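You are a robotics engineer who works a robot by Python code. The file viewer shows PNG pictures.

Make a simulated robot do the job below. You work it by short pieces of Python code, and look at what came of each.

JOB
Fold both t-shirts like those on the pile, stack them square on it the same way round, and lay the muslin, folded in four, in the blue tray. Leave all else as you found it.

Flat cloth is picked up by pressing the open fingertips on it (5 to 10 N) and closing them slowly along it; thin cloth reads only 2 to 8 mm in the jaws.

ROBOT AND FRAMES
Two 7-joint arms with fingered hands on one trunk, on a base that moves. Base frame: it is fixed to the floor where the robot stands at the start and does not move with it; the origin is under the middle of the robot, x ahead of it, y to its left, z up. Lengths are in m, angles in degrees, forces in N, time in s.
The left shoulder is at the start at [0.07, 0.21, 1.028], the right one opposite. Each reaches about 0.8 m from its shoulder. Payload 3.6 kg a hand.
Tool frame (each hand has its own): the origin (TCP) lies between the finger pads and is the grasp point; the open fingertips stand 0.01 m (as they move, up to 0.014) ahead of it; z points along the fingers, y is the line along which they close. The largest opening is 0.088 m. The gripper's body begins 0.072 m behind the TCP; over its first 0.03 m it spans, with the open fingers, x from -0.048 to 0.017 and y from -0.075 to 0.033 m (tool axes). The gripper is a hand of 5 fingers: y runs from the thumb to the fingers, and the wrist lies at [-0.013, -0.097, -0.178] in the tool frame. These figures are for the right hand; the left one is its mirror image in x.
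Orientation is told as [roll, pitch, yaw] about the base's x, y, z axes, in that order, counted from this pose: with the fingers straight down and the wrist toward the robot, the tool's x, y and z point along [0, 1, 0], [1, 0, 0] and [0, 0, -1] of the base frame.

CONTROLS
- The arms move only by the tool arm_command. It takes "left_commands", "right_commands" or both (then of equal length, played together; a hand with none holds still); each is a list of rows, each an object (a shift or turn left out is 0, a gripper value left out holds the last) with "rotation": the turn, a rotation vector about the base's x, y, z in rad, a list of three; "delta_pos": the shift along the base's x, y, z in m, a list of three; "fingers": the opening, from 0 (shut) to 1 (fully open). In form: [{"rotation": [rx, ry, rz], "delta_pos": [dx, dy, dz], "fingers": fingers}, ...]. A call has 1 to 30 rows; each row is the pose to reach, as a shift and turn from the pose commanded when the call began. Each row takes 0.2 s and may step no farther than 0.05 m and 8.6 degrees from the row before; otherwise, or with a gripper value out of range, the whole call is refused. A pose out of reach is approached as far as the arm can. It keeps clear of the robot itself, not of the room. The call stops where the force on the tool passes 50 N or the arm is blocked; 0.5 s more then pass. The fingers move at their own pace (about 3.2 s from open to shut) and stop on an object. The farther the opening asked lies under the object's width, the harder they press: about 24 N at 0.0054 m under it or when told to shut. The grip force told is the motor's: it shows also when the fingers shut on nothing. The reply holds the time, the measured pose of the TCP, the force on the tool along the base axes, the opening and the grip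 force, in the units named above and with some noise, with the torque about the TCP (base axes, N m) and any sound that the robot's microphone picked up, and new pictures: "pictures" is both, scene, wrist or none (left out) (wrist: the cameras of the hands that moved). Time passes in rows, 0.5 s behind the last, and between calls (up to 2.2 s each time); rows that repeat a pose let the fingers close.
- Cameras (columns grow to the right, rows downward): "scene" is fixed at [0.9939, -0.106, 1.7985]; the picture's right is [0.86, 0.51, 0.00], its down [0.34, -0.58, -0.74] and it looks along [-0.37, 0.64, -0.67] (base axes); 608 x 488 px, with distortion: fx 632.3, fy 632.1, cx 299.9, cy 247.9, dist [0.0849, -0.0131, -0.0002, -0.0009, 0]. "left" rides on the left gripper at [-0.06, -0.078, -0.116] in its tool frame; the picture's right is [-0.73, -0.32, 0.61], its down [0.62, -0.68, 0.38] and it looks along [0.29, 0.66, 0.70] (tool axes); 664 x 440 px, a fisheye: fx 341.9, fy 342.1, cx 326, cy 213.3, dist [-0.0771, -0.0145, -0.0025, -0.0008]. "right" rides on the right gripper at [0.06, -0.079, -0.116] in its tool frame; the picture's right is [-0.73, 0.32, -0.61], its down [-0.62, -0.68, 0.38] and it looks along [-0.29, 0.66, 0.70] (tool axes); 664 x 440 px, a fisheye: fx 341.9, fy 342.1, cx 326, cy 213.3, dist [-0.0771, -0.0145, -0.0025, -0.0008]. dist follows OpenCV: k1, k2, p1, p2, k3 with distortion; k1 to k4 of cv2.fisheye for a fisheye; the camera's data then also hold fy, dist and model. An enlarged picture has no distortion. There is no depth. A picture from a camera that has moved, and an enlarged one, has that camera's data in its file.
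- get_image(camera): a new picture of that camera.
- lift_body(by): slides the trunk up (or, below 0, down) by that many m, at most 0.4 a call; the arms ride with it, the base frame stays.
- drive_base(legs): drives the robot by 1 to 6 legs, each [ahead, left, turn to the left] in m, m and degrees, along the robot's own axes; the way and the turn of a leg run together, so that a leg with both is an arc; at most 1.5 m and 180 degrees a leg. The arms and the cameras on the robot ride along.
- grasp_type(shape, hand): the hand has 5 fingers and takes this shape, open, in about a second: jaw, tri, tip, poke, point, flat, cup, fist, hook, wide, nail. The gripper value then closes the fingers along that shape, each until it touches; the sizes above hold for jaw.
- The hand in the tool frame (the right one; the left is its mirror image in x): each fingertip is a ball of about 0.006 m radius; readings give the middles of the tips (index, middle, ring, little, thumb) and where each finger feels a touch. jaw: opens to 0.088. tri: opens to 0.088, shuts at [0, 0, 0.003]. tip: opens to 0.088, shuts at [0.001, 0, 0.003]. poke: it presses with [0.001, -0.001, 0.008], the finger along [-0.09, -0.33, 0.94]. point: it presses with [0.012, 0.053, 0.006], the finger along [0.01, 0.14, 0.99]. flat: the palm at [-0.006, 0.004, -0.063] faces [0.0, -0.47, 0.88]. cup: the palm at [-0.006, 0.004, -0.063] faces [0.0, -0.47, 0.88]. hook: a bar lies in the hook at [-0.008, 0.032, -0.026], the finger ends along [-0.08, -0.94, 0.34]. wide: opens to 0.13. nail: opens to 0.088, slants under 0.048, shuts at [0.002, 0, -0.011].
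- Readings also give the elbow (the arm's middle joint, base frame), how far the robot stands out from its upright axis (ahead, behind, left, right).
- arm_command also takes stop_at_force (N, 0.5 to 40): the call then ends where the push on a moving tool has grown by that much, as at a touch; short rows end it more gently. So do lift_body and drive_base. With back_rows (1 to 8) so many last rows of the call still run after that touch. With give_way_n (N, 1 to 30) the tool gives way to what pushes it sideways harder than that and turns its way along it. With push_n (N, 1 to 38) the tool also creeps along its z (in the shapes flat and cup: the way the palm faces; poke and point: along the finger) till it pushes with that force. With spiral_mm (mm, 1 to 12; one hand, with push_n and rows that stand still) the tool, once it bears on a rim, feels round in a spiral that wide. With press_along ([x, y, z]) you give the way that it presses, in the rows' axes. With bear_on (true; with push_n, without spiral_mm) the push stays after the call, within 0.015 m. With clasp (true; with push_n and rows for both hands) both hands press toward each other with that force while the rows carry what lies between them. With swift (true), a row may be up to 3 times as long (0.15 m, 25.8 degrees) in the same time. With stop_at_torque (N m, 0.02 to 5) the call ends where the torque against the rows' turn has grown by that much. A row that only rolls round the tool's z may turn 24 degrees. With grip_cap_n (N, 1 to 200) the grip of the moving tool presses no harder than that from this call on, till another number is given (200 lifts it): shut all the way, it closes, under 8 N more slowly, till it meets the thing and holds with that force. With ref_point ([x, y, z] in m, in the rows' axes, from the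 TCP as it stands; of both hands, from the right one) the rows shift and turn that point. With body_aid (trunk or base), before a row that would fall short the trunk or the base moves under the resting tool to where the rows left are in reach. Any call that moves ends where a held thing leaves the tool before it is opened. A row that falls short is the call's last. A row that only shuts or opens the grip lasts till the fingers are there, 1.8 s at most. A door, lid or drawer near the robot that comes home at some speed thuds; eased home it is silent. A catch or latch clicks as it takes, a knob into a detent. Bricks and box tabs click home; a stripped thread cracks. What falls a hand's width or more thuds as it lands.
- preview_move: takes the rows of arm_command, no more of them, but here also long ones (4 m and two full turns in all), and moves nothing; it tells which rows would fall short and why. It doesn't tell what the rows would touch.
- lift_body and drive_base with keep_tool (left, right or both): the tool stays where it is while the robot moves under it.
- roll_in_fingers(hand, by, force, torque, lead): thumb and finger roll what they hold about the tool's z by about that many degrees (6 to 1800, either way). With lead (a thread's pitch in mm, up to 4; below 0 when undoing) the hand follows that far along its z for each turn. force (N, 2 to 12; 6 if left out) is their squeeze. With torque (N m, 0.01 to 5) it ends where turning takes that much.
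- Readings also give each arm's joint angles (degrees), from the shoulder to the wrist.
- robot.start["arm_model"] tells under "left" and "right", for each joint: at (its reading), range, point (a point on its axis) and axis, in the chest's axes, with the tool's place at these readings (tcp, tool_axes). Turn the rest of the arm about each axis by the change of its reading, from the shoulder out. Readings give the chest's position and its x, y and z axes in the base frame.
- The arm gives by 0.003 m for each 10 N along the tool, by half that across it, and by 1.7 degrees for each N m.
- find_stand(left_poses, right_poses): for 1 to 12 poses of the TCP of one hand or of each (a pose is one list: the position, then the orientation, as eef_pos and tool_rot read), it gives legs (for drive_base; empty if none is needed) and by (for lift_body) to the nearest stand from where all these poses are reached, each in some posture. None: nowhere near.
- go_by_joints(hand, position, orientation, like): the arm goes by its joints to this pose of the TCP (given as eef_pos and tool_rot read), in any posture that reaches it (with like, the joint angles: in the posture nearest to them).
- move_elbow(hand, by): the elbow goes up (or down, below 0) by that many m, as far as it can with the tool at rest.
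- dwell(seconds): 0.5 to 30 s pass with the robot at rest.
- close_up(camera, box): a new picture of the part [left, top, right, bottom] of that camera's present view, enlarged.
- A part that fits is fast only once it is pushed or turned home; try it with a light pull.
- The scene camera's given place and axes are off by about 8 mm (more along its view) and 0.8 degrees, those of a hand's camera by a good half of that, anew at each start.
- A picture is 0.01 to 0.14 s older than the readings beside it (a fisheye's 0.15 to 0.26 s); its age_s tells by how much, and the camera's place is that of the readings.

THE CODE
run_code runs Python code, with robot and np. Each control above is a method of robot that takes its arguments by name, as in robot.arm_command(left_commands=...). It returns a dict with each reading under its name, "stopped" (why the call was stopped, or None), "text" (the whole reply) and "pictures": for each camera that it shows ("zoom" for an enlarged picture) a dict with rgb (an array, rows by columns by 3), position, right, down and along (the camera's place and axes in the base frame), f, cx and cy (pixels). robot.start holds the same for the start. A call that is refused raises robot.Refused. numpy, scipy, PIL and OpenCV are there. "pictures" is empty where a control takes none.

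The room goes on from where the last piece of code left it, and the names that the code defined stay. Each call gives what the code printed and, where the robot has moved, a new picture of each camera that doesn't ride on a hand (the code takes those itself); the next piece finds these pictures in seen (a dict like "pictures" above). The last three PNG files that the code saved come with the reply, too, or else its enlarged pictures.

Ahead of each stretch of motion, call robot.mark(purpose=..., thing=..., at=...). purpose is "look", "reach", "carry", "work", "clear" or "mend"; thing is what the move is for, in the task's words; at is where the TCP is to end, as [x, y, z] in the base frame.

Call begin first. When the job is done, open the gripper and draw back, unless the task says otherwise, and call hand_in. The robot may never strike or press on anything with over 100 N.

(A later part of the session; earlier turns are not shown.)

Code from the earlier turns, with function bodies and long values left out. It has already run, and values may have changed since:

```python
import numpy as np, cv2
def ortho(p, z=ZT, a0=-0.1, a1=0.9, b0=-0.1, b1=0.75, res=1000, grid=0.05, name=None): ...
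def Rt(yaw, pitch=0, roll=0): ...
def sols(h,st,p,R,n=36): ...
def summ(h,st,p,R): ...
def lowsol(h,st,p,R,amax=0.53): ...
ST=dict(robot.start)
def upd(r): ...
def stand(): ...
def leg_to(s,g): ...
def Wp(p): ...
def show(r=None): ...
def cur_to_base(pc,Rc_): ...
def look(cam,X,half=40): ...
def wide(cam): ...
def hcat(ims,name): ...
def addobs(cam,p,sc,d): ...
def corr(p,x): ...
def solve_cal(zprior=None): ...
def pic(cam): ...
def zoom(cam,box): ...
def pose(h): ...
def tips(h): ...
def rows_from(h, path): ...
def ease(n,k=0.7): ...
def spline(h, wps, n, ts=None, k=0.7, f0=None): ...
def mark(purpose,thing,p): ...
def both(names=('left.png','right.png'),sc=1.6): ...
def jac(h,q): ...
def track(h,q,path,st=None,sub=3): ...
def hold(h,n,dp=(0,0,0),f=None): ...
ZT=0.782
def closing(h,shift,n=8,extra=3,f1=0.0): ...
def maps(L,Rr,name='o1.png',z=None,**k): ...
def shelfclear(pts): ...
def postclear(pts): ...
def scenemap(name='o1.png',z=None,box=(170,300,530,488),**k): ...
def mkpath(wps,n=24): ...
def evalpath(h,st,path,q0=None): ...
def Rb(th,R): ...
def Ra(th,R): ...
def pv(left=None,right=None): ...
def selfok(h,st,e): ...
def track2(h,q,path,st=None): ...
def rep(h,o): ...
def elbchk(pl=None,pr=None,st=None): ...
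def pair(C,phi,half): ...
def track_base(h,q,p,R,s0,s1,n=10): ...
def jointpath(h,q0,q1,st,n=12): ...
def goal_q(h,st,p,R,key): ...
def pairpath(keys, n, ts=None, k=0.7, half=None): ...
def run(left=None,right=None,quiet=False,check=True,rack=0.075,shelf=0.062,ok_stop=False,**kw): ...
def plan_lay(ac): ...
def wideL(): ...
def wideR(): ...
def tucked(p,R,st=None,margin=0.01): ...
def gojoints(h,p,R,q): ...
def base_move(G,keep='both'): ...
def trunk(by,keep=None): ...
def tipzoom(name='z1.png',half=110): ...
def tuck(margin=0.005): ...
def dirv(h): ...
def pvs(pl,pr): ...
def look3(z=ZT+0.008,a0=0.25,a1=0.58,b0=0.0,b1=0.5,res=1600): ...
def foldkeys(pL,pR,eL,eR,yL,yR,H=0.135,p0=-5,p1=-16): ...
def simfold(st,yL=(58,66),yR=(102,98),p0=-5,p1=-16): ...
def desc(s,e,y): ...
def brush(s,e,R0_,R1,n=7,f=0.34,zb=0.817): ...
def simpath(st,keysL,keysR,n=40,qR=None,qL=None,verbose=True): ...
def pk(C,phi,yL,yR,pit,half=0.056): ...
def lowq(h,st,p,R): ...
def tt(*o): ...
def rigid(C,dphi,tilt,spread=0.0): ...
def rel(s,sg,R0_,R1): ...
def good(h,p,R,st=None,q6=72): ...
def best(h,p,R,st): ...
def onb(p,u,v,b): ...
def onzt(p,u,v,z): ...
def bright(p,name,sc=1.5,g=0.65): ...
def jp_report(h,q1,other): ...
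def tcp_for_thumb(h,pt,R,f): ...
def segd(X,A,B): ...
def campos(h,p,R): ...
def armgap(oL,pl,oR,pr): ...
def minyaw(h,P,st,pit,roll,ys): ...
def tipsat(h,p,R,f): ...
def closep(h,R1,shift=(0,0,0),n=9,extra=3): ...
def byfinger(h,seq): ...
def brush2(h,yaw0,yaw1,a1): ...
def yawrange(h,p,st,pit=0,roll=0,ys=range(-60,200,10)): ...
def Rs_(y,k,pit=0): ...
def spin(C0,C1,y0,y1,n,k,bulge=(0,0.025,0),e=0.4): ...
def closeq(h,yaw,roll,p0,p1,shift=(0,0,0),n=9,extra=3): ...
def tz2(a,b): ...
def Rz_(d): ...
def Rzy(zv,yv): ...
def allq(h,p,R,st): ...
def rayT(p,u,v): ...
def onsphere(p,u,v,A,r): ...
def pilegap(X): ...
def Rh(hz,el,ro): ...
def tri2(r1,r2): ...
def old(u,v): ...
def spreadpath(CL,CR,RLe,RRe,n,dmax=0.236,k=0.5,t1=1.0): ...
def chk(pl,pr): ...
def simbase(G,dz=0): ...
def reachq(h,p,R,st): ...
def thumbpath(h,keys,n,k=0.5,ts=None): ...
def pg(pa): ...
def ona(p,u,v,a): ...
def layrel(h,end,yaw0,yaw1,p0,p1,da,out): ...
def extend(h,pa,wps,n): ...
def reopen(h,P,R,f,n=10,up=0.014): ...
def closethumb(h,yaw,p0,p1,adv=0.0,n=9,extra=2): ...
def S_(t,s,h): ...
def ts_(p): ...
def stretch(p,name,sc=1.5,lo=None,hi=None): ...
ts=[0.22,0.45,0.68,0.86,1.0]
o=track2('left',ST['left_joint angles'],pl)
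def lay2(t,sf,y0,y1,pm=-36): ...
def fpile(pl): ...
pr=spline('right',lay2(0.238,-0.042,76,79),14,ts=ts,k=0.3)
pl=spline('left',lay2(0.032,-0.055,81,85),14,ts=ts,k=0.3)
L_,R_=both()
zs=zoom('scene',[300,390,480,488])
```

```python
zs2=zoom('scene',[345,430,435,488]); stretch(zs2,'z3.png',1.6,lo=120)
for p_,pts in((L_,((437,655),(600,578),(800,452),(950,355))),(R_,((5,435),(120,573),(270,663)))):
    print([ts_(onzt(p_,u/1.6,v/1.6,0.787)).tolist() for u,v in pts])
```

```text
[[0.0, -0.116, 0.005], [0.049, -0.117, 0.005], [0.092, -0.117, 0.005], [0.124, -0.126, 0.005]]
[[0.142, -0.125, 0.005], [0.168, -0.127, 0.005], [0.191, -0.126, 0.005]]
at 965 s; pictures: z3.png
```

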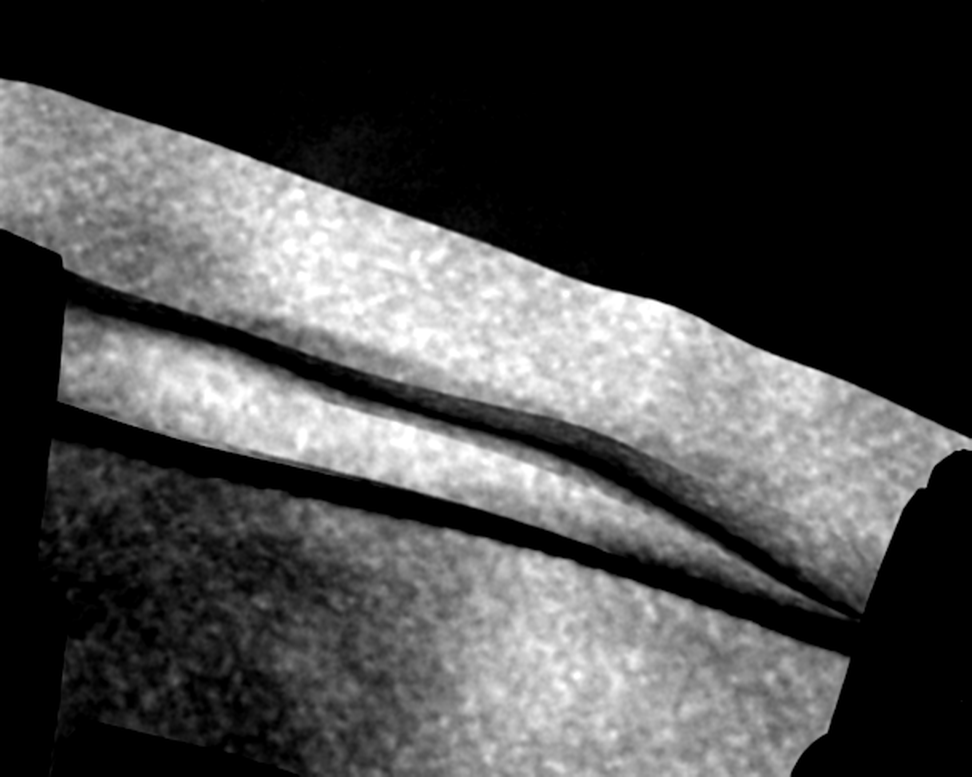

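```python
ts=[0.5,1.0]
pl=spline('left',[(S_(0.032,-0.055,0.0145),Rt(83,-17),None),(S_(0.032,-0.053,0.014),Rt(82,0),None)],8,ts=ts,k=0.4)
for y in (76,72):
    pr=spline('right',[(S_(0.238,-0.042,0.014),Rt((79+y)/2,-17),None),(S_(0.238,-0.040,0.013),Rt(y,0),None)],8,ts=ts,k=0.4)
    chk(pl,pr)
```

```text
every row is in reach
  left shelf 0.256 rack 0.342 q6 -70 q4 85..91 flags [] end [ 24  12 -67  89  -6 -70  65] [ 0.01 -0.02  1.01]
  right shelf 0.268 rack 0.054 q6 -61 q4 102..106 flags [] end [ -4  31 -25 105  -1 -61  48] [ 0.61 -0.17  1.01]
armgap [0.148 0.144 0.206 0.075]
every row is in reach
  left shelf 0.256 rack 0.342 q6 -70 q4 85..91 flags [] end [ 24  12 -67  89  -6 -70  65] [ 0.01 -0.02  1.01]
  right shelf 0.268 rack 0.067 q6 -63 q4 102..106 flags [] end [ -5  28 -23 105  -4 -63  49] [ 0.6  -0.18  1.  ]
armgap [0.147 0.142 0.206 0.074]
at 965 s; pictures: scene
```

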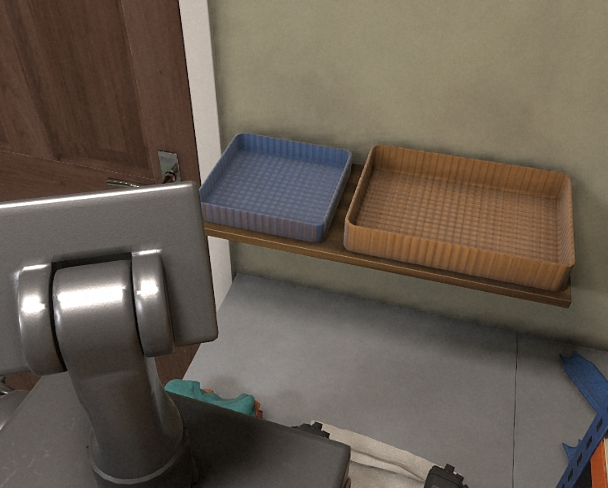

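```python
p,R=pose('right'); x=tucked(p,R,margin=0.006); print(np.round(x[1]),x[2])
o=jointpath('right',ST['right_joint angles'],x[1],stand()); print('dev',max(np.linalg.norm(y[4]-o[0][4]) for y in o),min(y[4][2]-o[0][4][2] for y in o))
for y0,y in ((77,74),(72,72),(70,70)):
    pr=spline('right',[(S_(0.238,-0.042,0.014),Rt(y0,-17),None),(S_(0.238,-0.040,0.013),Rt(y,0),None)],8,ts=ts,k=0.4)
    rep('right',track2('right',x[1],pr))
```

```text
[-23.   5.  -3. 100. -58. -13.  66.] [ 0.48610929 -0.26953593  0.98761312]
right joint path tcp [[0.5, 0.19, 0.8], [0.5, 0.19, 0.8], [0.5, 0.19, 0.8], [0.5, 0.19, 0.8], [0.5, 0.19, 0.8], [0.5, 0.19, 0.8]]
  right shelf 0.353 rack 0.116 q6 -21 q4 100..100 flags [] end [-23   5  -3 100 -58 -13  66] [ 0.49 -0.27  0.99]
dev 0.0026873573319012266 -0.0009598746468381103
  right shelf 0.268 rack 0.074 q6 -62 q4 102..106 flags [] end [ -6  26 -19 105  -3 -62  44] [ 0.59 -0.18  1.  ]
  right shelf 0.268 rack 0.088 q6 -63 q4 102..106 flags [] end [ -7  22 -16 105  -5 -63  42] [ 0.57 -0.19  0.99]
  right shelf 0.267 rack 0.097 q6 -64 q4 102..106 flags [] end [ -7  19 -15 105  -7 -64  41] [ 0.56 -0.19  0.99]
at 965 s; pictures: none, as the robot has not moved
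```

```python
q=np.array(ST['right_joint angles']); segs=[]
for P_,R_2 in ((S_(0.238,-0.042,0.016),Rt(77,-24)),(S_(0.238,-0.041,0.016),Rt(76,-12)),(S_(0.238,-0.040,0.014),Rt(76,0))):
    x=tucked(P_,R_2,margin=0.012); o=jointpath('right',q,x[1],stand()); A=o[0][4];B=o[-1][4]
    d=[y[4]-(A+(B-A)*t) for y,t in zip(o,np.linspace(0,1,len(o)))]
    print(np.round(d[len(d)//2],4)); segs.append((P_,R_2,x[1])); q=x[1]
q=np.array(ST['right_joint angles'])
for k in (1,2):
    o=jointpath('right',q,segs[k][2],stand()); A=o[0][4];B=o[-1][4]
    d=[y[4]-(A+(B-A)*t) for y,t in zip(o,np.linspace(0,1,len(o)))]; print('direct',k,np.round(d[len(d)//2],4))
```

```text
right joint path tcp [[0.5, 0.19, 0.8], [0.51, 0.19, 0.8], [0.51, 0.19, 0.8], [0.51, 0.19, 0.8], [0.51, 0.19, 0.8], [0.51, 0.19, 0.8]]
  right shelf 0.329 rack 0.116 q6 -27 q4 100..104 flags [] end [-21   7  -4 104 -28 -27  38] [ 0.49 -0.26  0.98]
[0.0058 0.001  0.0003]
right joint path tcp [[0.5, 0.19, 0.8], [0.51, 0.19, 0.8], [0.51, 0.19, 0.8], [0.51, 0.19, 0.8], [0.51, 0.19, 0.8], [0.5, 0.19, 0.8]]
  right shelf 0.298 rack 0.124 q6 -44 q4 104..107 flags [] end [-16   6  -2 107 -12 -44  23] [ 0.49 -0.23  0.98]
[ 0.0041  0.0013 -0.0005]
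right joint path tcp [[0.5, 0.19, 0.8], [0.5, 0.19, 0.8], [0.51, 0.19, 0.8], [0.51, 0.19, 0.8], [0.5, 0.19, 0.8], [0.5, 0.19, 0.8]]
  right shelf 0.268 rack 0.117 q6 -60 q4 106..107 flags [] end [-10   6  -1 106  -4 -60  17] [ 0.49 -0.2   0.97]
[ 0.0014  0.0008 -0.0013]
right joint path tcp [[0.5, 0.19, 0.8], [0.51, 0.19, 0.8], [0.52, 0.19, 0.8], [0.52, 0.19, 0.8], [0.52, 0.19, 0.8], [0.51, 0.19, 0.8]]
  right shelf 0.298 rack 0.116 q6 -44 q4 100..107 flags [] end [-16   6  -2 107 -12 -44  23] [ 0.49 -0.23  0.98]
direct 1 [0.0219 0.0048 0.0019]
right joint path tcp [[0.5, 0.19, 0.8], [0.52, 0.2, 0.8], [0.54, 0.2, 0.8], [0.54, 0.2, 0.8], [0.53, 0.19, 0.79], [0.52, 0.19, 0.79]]
  right shelf 0.268 rack 0.112 q6 -60 q4 100..106 flags [] end [-10   6  -1 106  -4 -60  17] [ 0.49 -0.2   0.97]
direct 2 [0.0392 0.0091 0.0003]
at 965 s; pictures: none, as the robot has not moved
```

```python
for pt,y in ((-22,76),(-22,72),(-18,72),(-25,76)):
    pr1=spline('right',[(S_(0.238,-0.042,0.0155),Rt(y,pt),None)],4,k=0.4)
    print(pt,y); rep('right',track2('right',ST['right_joint angles'],pr1))
    x=tucked(pr1[-1][0],pr1[-1][1],margin=0.006)
    rep('right',track2('right',x[1],[(S_(0.238,-0.041,0.015),Rt(y+(75-y)*t,pt*(1-t)),None) for t in np.linspace(0,1,8)]))
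```

```text
-22 76
  right shelf 0.324 rack 0.084 q6 -39 q4 101..105 flags [] end [-17  23 -19 105 -35 -39  63] [ 0.57 -0.23  1.  ]
  right shelf 0.268 rack 0.119 q6 -61 q4 105..107 flags [] end [-10  12  -7 106  -5 -61  26] [ 0.52 -0.2   0.98]
-22 72
  right shelf 0.323 rack 0.098 q6 -42 q4 101..105 flags [] end [-17  19 -17 105 -38 -42  63] [ 0.55 -0.24  0.99]
  right shelf 0.268 rack 0.106 q6 -61 q4 104..107 flags [] end [ -9  17 -10 106  -4 -61  31] [ 0.54 -0.2   0.98]
-18 72
  right shelf 0.313 rack 0.089 q6 -46 q4 102..106 flags [] end [-15  22 -19 106 -31 -46  60] [ 0.56 -0.23  0.99]
  right shelf 0.268 rack 0.119 q6 -61 q4 106..107 flags [] end [-10  12  -7 106  -4 -61  26] [ 0.52 -0.2   0.98]
-25 76
  right shelf 0.332 rack 0.092 q6 -36 q4 101..104 flags [] end [-18  21 -17 104 -42 -36  66] [ 0.56 -0.24  1.  ]
  right shelf 0.268 rack 0.111 q6 -61 q4 104..107 flags [] end [ -9  15  -9 106  -4 -61  29] [ 0.54 -0.2   0.98]
at 965 s; pictures: none, as the robot has not moved
```

```python
pl=spline('left',[(S_(0.032,-0.055,0.0155),Rt(84,-22),None)],4,k=0.4)
pr=spline('right',[(S_(0.238,-0.042,0.0155),Rt(73,-22),None)],4,k=0.4)
mark('work','muslin',S_(0.238,-0.040,0.014))
r=run(left=pl,right=pr,rack=0.09)
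def tuckj(margin=0.008,lim=0.005):
    p,R=pose('right'); x=tucked(p,R,margin=margin); o=jointpath('right',ST['right_joint angles'],x[1],stand())
    dev=max(np.linalg.norm(y[4]-o[0][4]) for y in o); print('dev',round(dev,4))
    if dev>lim:
        q=np.array(ST['right_joint angles']); so=[s for s in sols('right',stand(),p,R,180) if s[1][5]<0 and abs(s[0])<100]
        mid=min(so,key=lambda s:np.linalg.norm(s[1]-(q+x[1])/2)); gojoints('right',p,R,mid[1])
    gojoints('right',p,R,x[1])
tuckj()
pl=spline('left',[(S_(0.032,-0.053,0.0145),Rt(82,0),None)],5,k=0.4)
pr=spline('right',[(S_(0.238,-0.040,0.0135),Rt(76,0),None)],5,k=0.4)
r=run(left=pl,right=pr,rack=0.09)
L_,R_=both()
```

```text
stopped: None t 966.3
left [0.2961 0.1994 0.7977] [ -0.1 -21.9  84.5] F [-0.9  1.4 -1.3] w 0.0048 g 11.7 elb [ 0.   -0.06  0.99] q [ 17  13 -72  89 -38 -65  84]
right [0.5032 0.1872 0.7971] [ -0.4 -21.9  73.2] F [ 0.2 -1.8  0.4] w 0.0039 g 11.8 elb [ 0.55 -0.24  0.99] q [-17  20 -17 105 -37 -41  62]
stand [ 0.248 -0.235 87.8    1.28 ] out [0.47, 0.27, 0.32, 0.37]
right joint path tcp [[0.5, 0.19, 0.8], [0.5, 0.19, 0.8], [0.5, 0.19, 0.8], [0.5, 0.19, 0.8], [0.5, 0.19, 0.8], [0.5, 0.19, 0.8]]
  right shelf 0.320 rack 0.097 q6 -41 q4 105..105 flags [] end [-20   6  -5 105 -32 -33  42] [ 0.49 -0.25  0.98]
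dev 0.0027
right joint path tcp [[0.5, 0.19, 0.8], [0.5, 0.19, 0.8], [0.5, 0.19, 0.8], [0.5, 0.19, 0.8], [0.5, 0.19, 0.8], [0.5, 0.19, 0.8]]
  right shelf 0.320 rack 0.097 q6 -41 q4 105..105 flags [] end [-20   6  -5 105 -32 -33  42] [ 0.49 -0.25  0.98]
stopped: None t 967.4
left [0.296  0.1997 0.7975] [ -0.  -21.9  84.4] F [-1.2  1.6 -1. ] w 0.0048 g 11.2 elb [ 0.   -0.06  0.99] q [ 17  13 -72  89 -38 -65  84]
right [0.5032 0.1877 0.7968] [ -0.2 -21.7  73.3] F [ 0.5 -1.5 -0.3] w 0.0039 g 12.5 elb [ 0.49 -0.25  0.98] q [-20   6  -5 104 -31 -33  42]
stand [ 0.248 -0.235 87.8    1.281] out [0.47, 0.27, 0.32, 0.29]
stopped: None t 968.9
left [0.298  0.2008 0.7972] [-0.2  0.  81.9] F [-0.4  0.  -0.1] w 0.0048 g 11.7 elb [ 0.01 -0.03  1.  ] q [ 23  12 -66  90  -7 -71  64]
right [0.5035 0.1892 0.796 ] [-0.1 -0.3 76. ] F [ 0.3 -0.9  0.6] w 0.0039 g 12.2 elb [ 0.55 -0.2   0.98] q [ -9  17 -11 106  -3 -60  31]
stand [ 0.248 -0.235 87.8    1.28 ] out [0.48, 0.27, 0.32, 0.36]
at 969 s; pictures: scene, left.png, right.png
```

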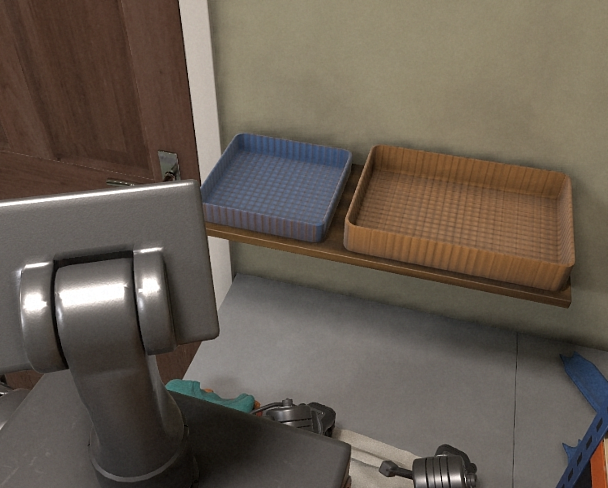

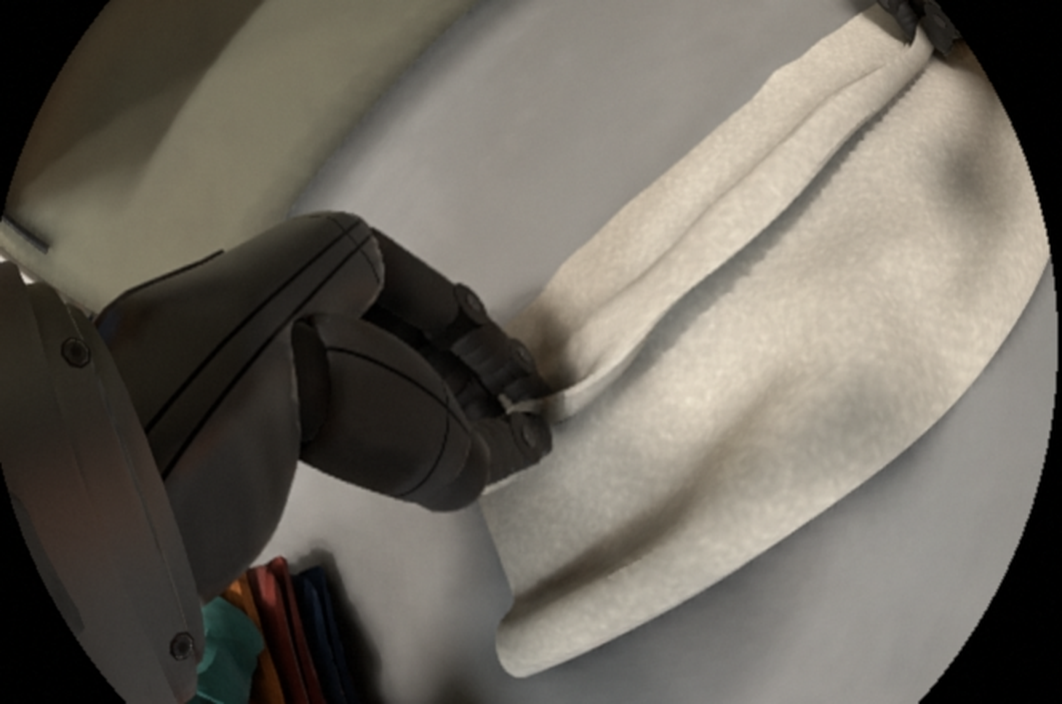

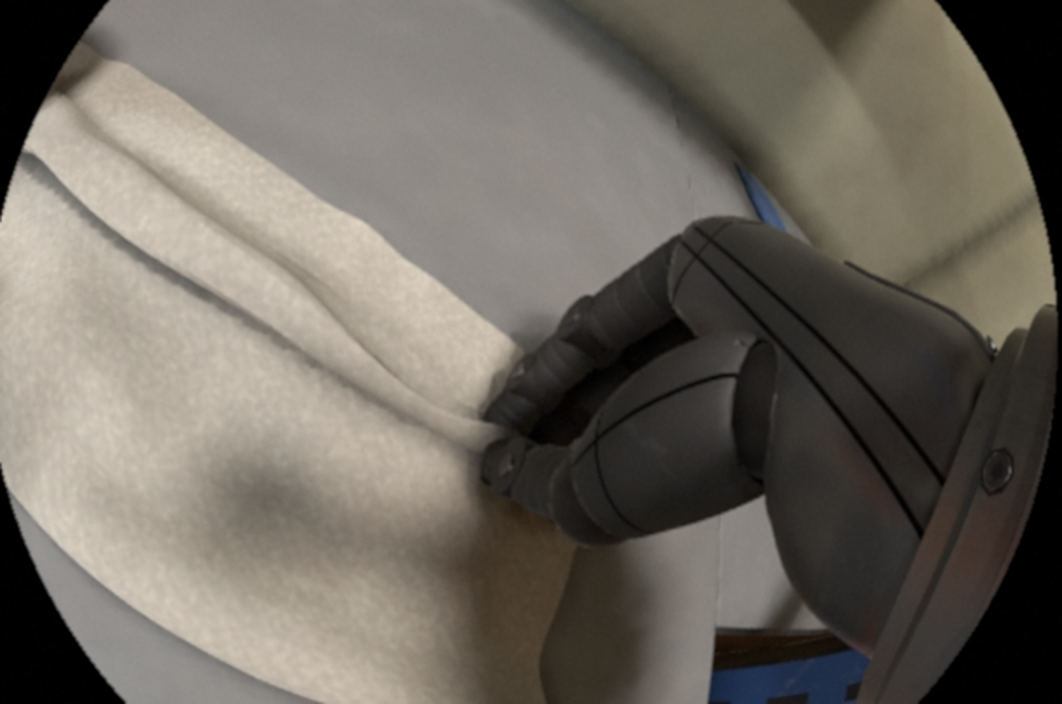

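```python
def spreadopen(h,f1,n=10,pre=4,dz=-0.004,back=0.0):
    p,R=pose(h); p=p+np.array([0,0,dz]); t0=p+R@np.array([0,-0.0065,0.002]); out=[(p,R,0.0)]*pre
    for i in range(1,n+1):
        t=i/n; f=f1*t; out.append((tcp_for_thumb(h,t0-back*t*dirv(h),R,f),R,f))
    return out+[out[-1]]
mark('work','muslin',pose('right')[0])
r=run(left=spreadopen('left',0.38),right=spreadopen('right',0.31),push_n=4,press_along=[0,0,-1],check=False,ok_stop=True,rack=0.08)
L_,R_=both()
print(np.round(tips('left'),3),np.round(tips('right'),3))
zs=zoom('scene',[300,390,480,488])
ortho(zs,z=ZT+0.003,a0=0.26,a1=0.56,b0=0.12,b1=0.30,res=3200,grid=0.02,name='o1.png');
```

```text
stopped: None t 972.5
left [0.3002 0.217  0.7912] [-0.2 -0.2 82. ] F [-0.5 -0.3  4.3] w 0.0294 g 0.0 elb [ 0.02 -0.02  1.01] q [ 25  10 -65  85  -6 -68  63]
right [0.5067 0.202  0.7913] [-0.1 -0.4 76. ] F [-0.7 -1.4  2.3] w 0.0236 g 0.0 elb [ 0.55 -0.18  0.98] q [ -6  17 -11 102  -3 -59  30]
stand [ 0.248 -0.235 87.8    1.281] out [0.51, 0.27, 0.31, 0.36]
[[0.308 0.237 0.788]
 [0.294 0.239 0.788]
 [0.28  0.243 0.791]
 [0.267 0.246 0.802]
 [0.297 0.197 0.79 ]] [[0.505 0.218 0.789]
 [0.52  0.217 0.789]
 [0.534 0.213 0.791]
 [0.545 0.211 0.802]
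 [0.504 0.197 0.792]]
at 973 s; pictures: scene, left.png, right.png, o1.png
```

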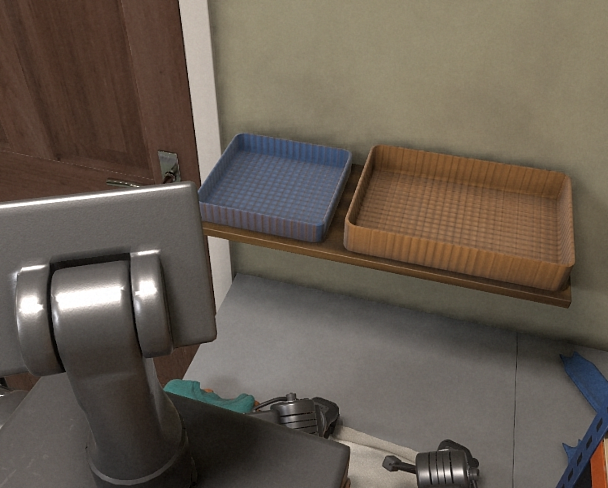

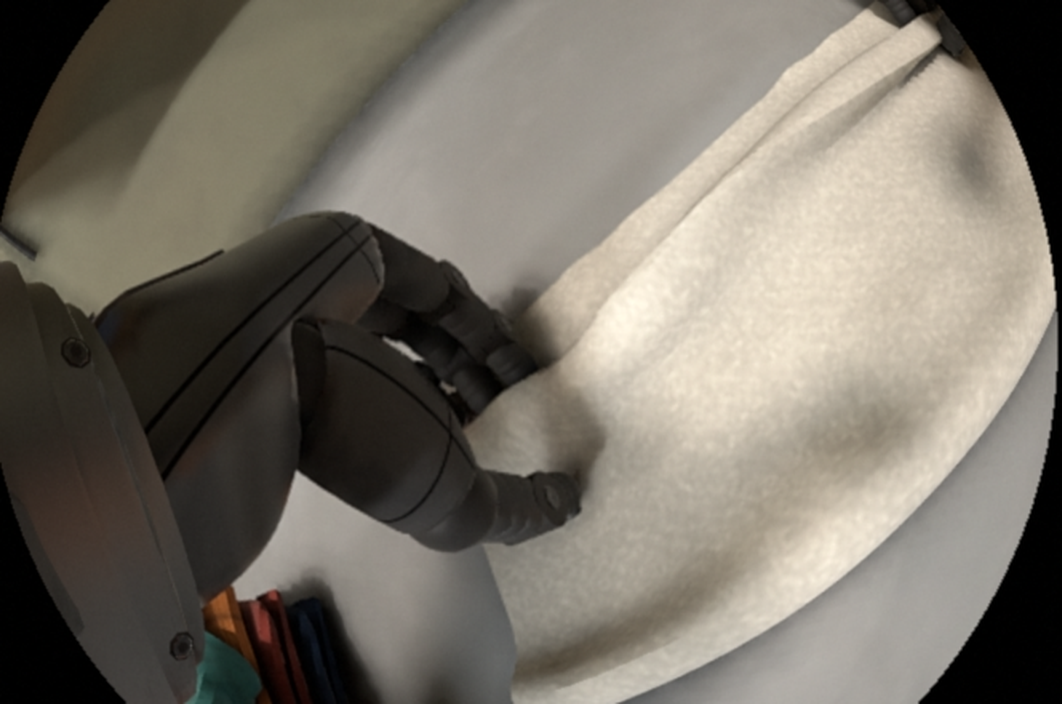

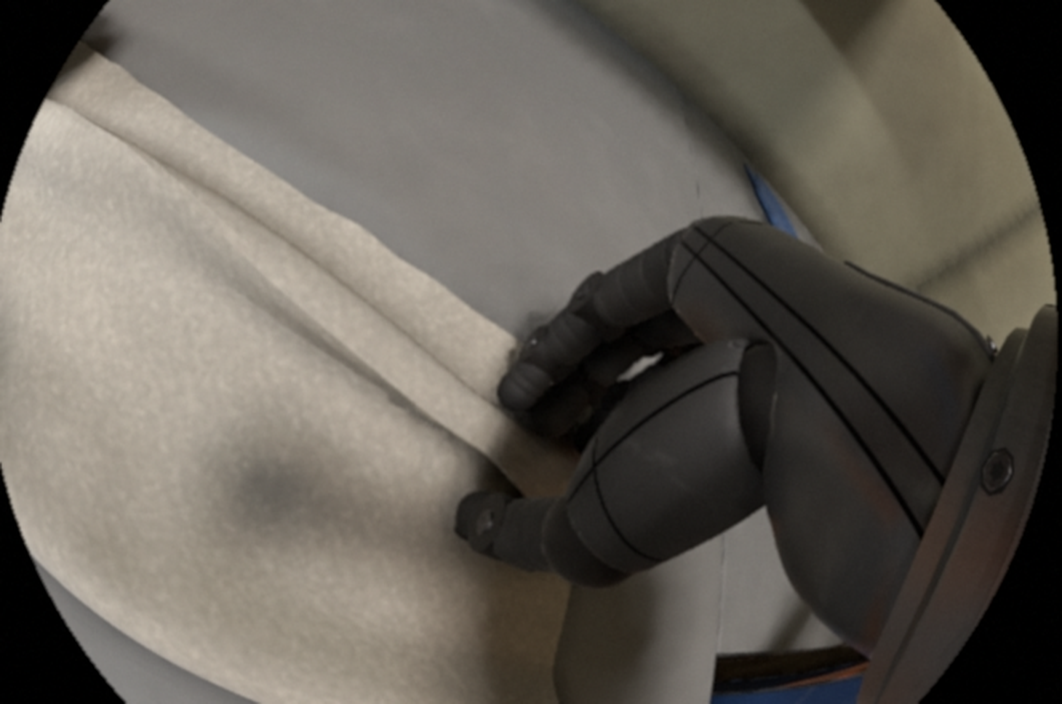

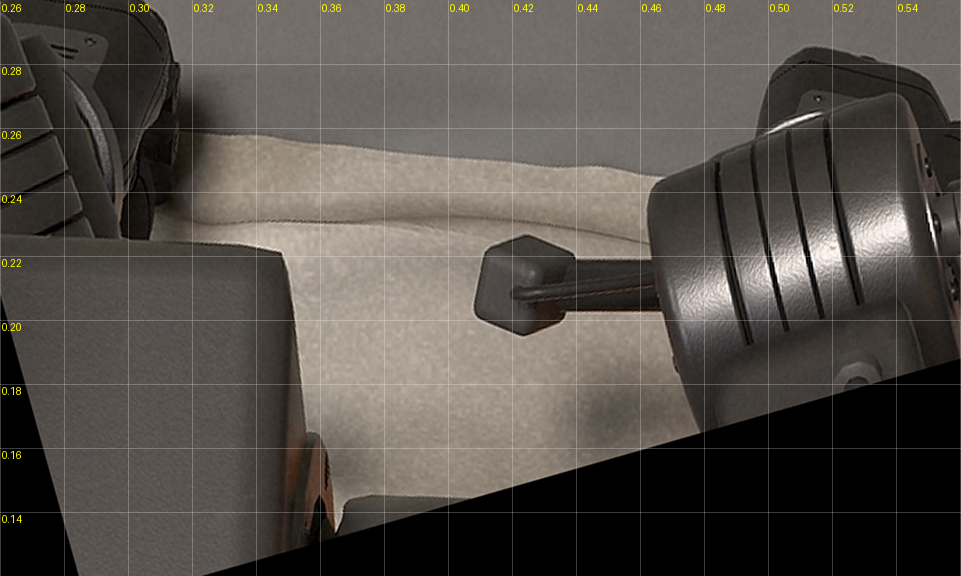

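```python
zl=zoom('left',[270,160,430,340]); bright(zl,'z1.png',1.3,0.7)
zr=zoom('right',[240,190,400,370]); bright(zr,'z2.png',1.3,0.65)
zl2=zoom('left',[520,0,664,140]); bright(zl2,'z3.png',1.3,0.7)
```

```text
at 973 s; pictures: z1.png, z2.png, z3.png
```

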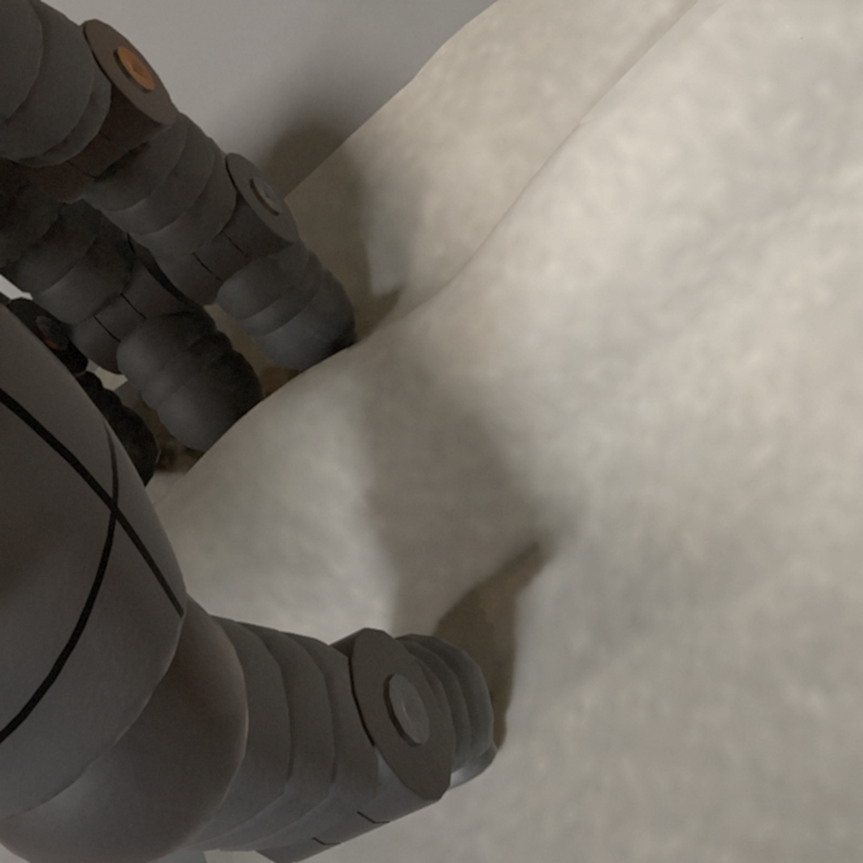

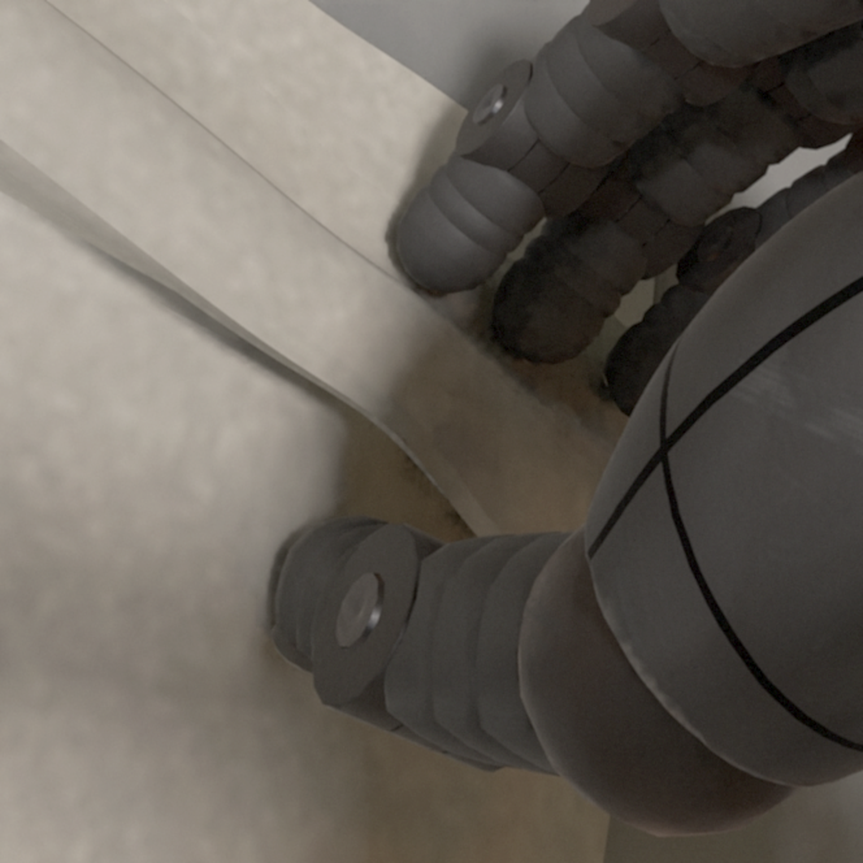

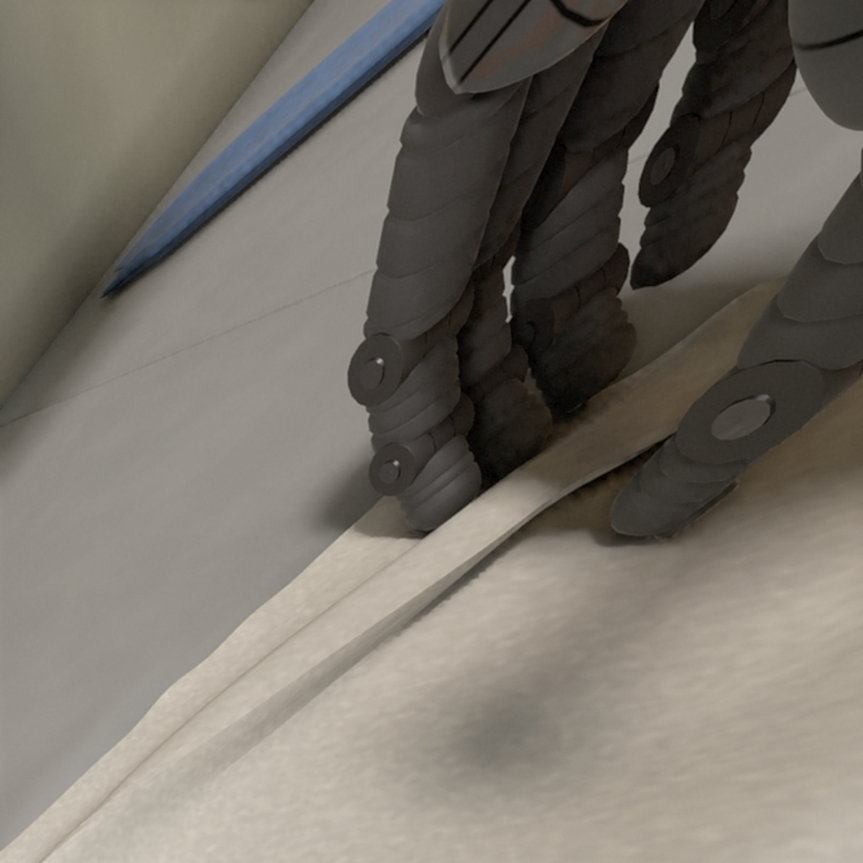

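```python
zr=zoom('right',[150,90,310,250]); stretch(zr,'z2.png',1.4,lo=90)
zl=zoom('left',[330,110,450,230]); stretch(zl,'z1.png',1.4,lo=90)
zs2=zoom('scene',[335,420,425,480]); stretch(zs2,'z3.png',1.6,lo=105)
```

```text
at 973 s; pictures: z2.png, z1.png, z3.png
```

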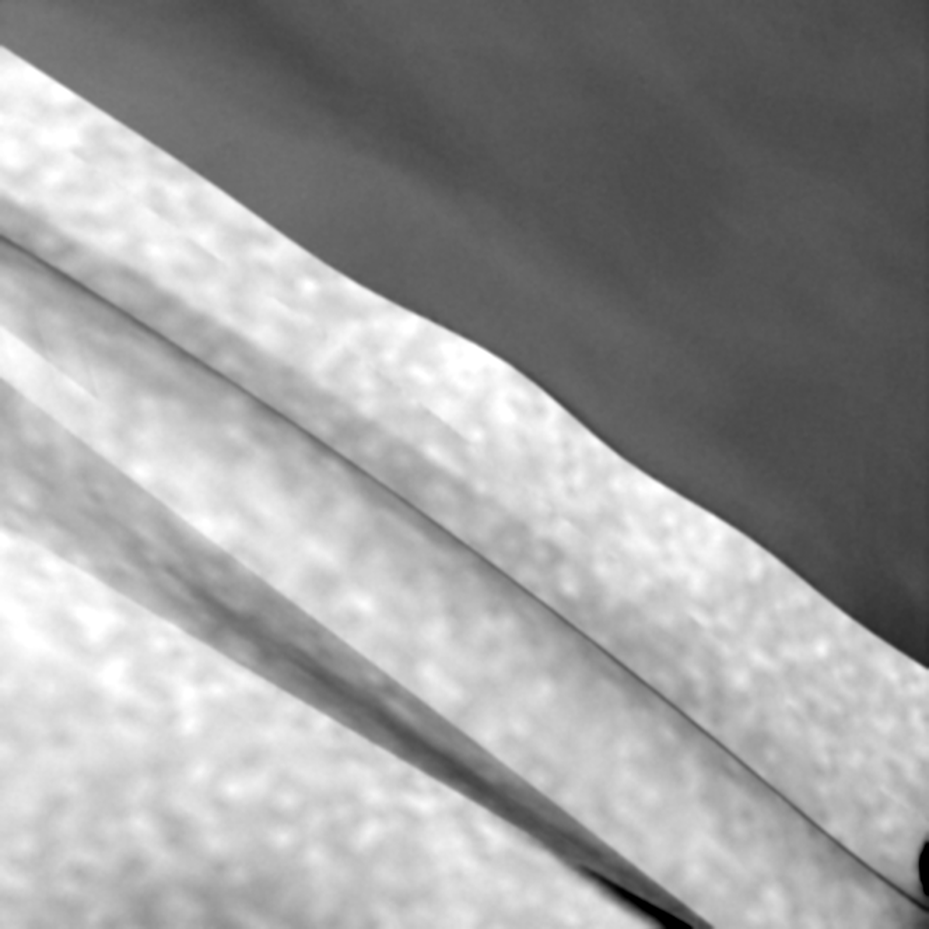

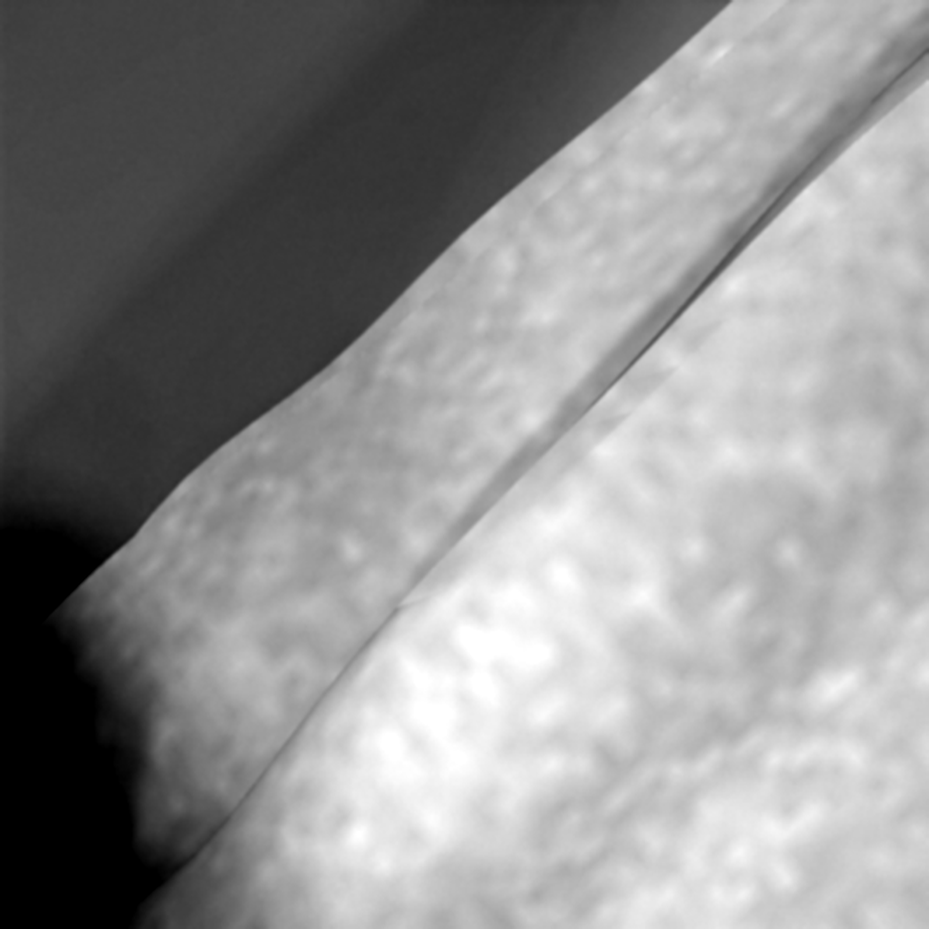

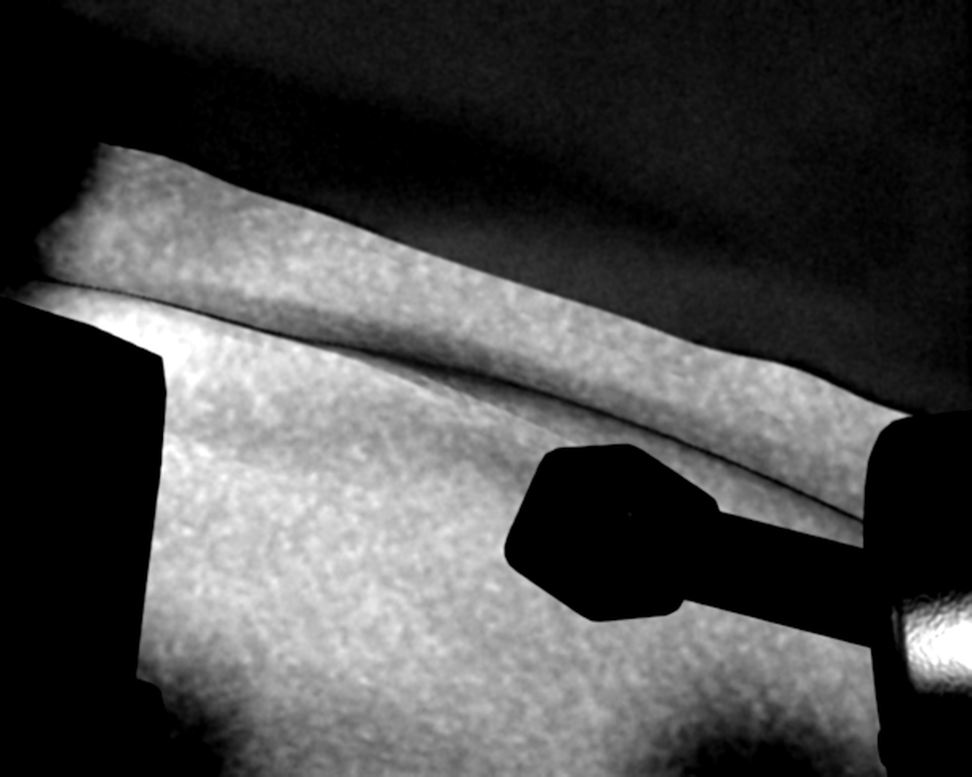

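```python
st=stand()
for th,c in ((75,(0.365,0.198)),(68,(0.38,0.195))):
    d=np.array([np.cos(np.radians(th)),np.sin(np.radians(th)),0]); w=np.array([d[1],-d[0],0]); c=np.array([c[0],c[1],0])
    print('theta',th)
    for nm,s,h,pt in (('near',-0.122,0.011,0),('top',-0.01,0.11,-20),('far',0.12,0.016,-10),('brush',0.16,0.016,-10)):
        PL=c+s*d-0.052*w+[0,0,ZT+h]; PR=c+s*d+0.052*w+[0,0,ZT+h]
        print(' ',nm,np.round(PL[:2],3),reachq('left',PL,Rt(th-25,pt),st),np.round(PR[:2],3),best('right',PR,Rt(th+25,pt),st))
for y in (-6,15,45,75,96): print(y,reachq('left',(0.398-0.033*(y+6)/81,0.19,0.792),Rt(y,-0.7),st))
```

```text
theta 75
  near [0.283 0.094] (41, 107, -58, -55) [0.384 0.067] (np.float64(0.16), [0.45, -0.31, 1.01], 120, -51)
  top [0.312 0.202] (40, 109, -56, -46) [0.413 0.175] (np.float64(0.146), [0.48, -0.26, 0.98], 125, -46)
  far [0.346 0.327] (62, 55, -36, 31) [0.446 0.3  ] (np.float64(0.139), [0.47, -0.11, 0.98], 85, -45)
  brush [0.356 0.366] (69, 34, -28, 28) [0.457 0.339] (np.float64(0.137), [0.44, -0.07, 0.99], 75, -45)
theta 68
  near [0.286 0.101] (40, 106, -58, -48) [0.383 0.062] (np.float64(0.162), [0.45, -0.32, 1.01], 120, -51)
  top [0.328 0.205] (40, 105, -48, -40) [0.424 0.166] (np.float64(0.147), [0.48, -0.27, 0.99], 127, -46)
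  far [0.377 0.326] (64, 47, -33, 33) [0.473 0.287] (np.float64(0.126), [0.47, -0.13, 0.98], 88, -45)
  brush [0.392 0.363] None [0.488 0.324] (np.float64(0.118), [0.46, -0.09, 0.98], 79, -44)
-6 (73, 58, -62, 62)
15 (66, 70, -56, 56)
45 (53, 79, -53, 44)
75 (47, 80, -67, 62)
96 (33, 76, -77, 77)
at 973 s; pictures: none, as the robot has not moved
```

```python
pL0=pose('left')[0]; pR0=pose('right')[0]
CS=np.array([0.397,0.184,0.0]); Y0=4
pl=spline('left',[(pL0+np.array([0,0.002,0.02]),Rt(82,0),0.42),(np.array([0.325,0.205,0.845]),Rt(55,-1),0.7),(CS+[-0.012,0.003,0.835],Rt(12,-1),1.0),(CS+[0,0,0.802],Rt(Y0,-0.7),1.0)],22,ts=[0.14,0.40,0.78,1.0],k=0.3)
pr=spline('right',[(pR0+np.array([0,0.002,0.02]),Rt(75,-2),0.33),(np.array([0.507,0.16,0.86]),Rt(72,-10),0.33),(np.array([0.505,0.085,0.875]),Rt(74,-18),0.35),(np.array([0.505,0.085,0.875]),Rt(74,-18),0.35)],22,ts=[0.14,0.36,0.7,1.0],k=0.3)
chk(pl,pr); print(pg(pl))
```

```text
every row is in reach
  left shelf 0.177 rack 0.291 q6 -71 q4 68..96 flags [] end [ 47   6 -86  68  66 -40 -27] [0.05 0.07 1.07]
  right shelf 0.252 rack 0.102 q6 -62 q4 103..133 flags [] end [-40  15  -5 133 -25 -45  41] [ 0.53 -0.35  1.03]
armgap [0.153 0.148 0.159 0.08 ]
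0.05026770725158504
at 973 s; pictures: scene
```

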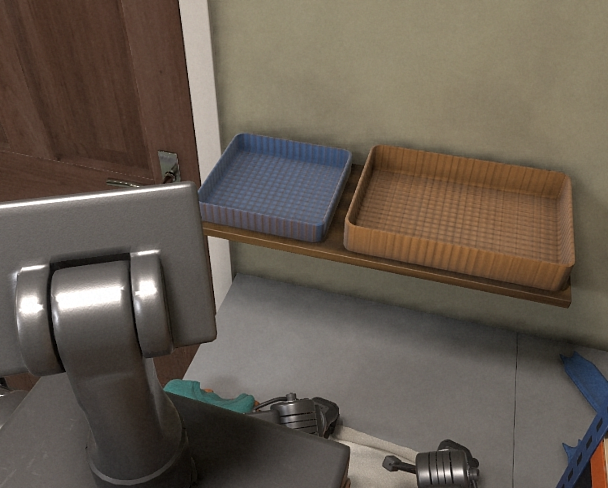

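```python
mark('reach','muslin',pl[-1][0])
r=run(left=pl,right=pr,rack=0.09)
L_,R_=both()
print(np.round(tips('left'),4))
ortho(R_,z=ZT+0.005,a0=0.24,a1=0.58,b0=0.08,b1=0.30,res=3000,grid=0.02,name='o2.png');
```

```text
stopped: None t 977.9
left [0.3963 0.1842 0.8003] [ 0.1 -0.5  4.1] F [-0.3  0.1 -0.3] w 0.0823 g 0.0 elb [0.05 0.06 1.07] q [ 46   6 -84  68  65 -40 -27]
right [0.5049 0.0851 0.8742] [ -0.2 -17.7  73.7] F [-0.  -0.5 -0.3] w 0.0306 g 0.1 elb [ 0.53 -0.35  1.03] q [-40  15  -6 133 -25 -46  41]
stand [ 0.248 -0.235 87.8    1.281] out [0.48, 0.27, 0.28, 0.34]
[[0.4425 0.1829 0.7975]
 [0.4455 0.1969 0.7983]
 [0.4441 0.2113 0.8004]
 [0.4409 0.2233 0.8171]
 [0.3464 0.1811 0.7989]]
at 978 s; pictures: scene, left.png, right.png, o2.png
```

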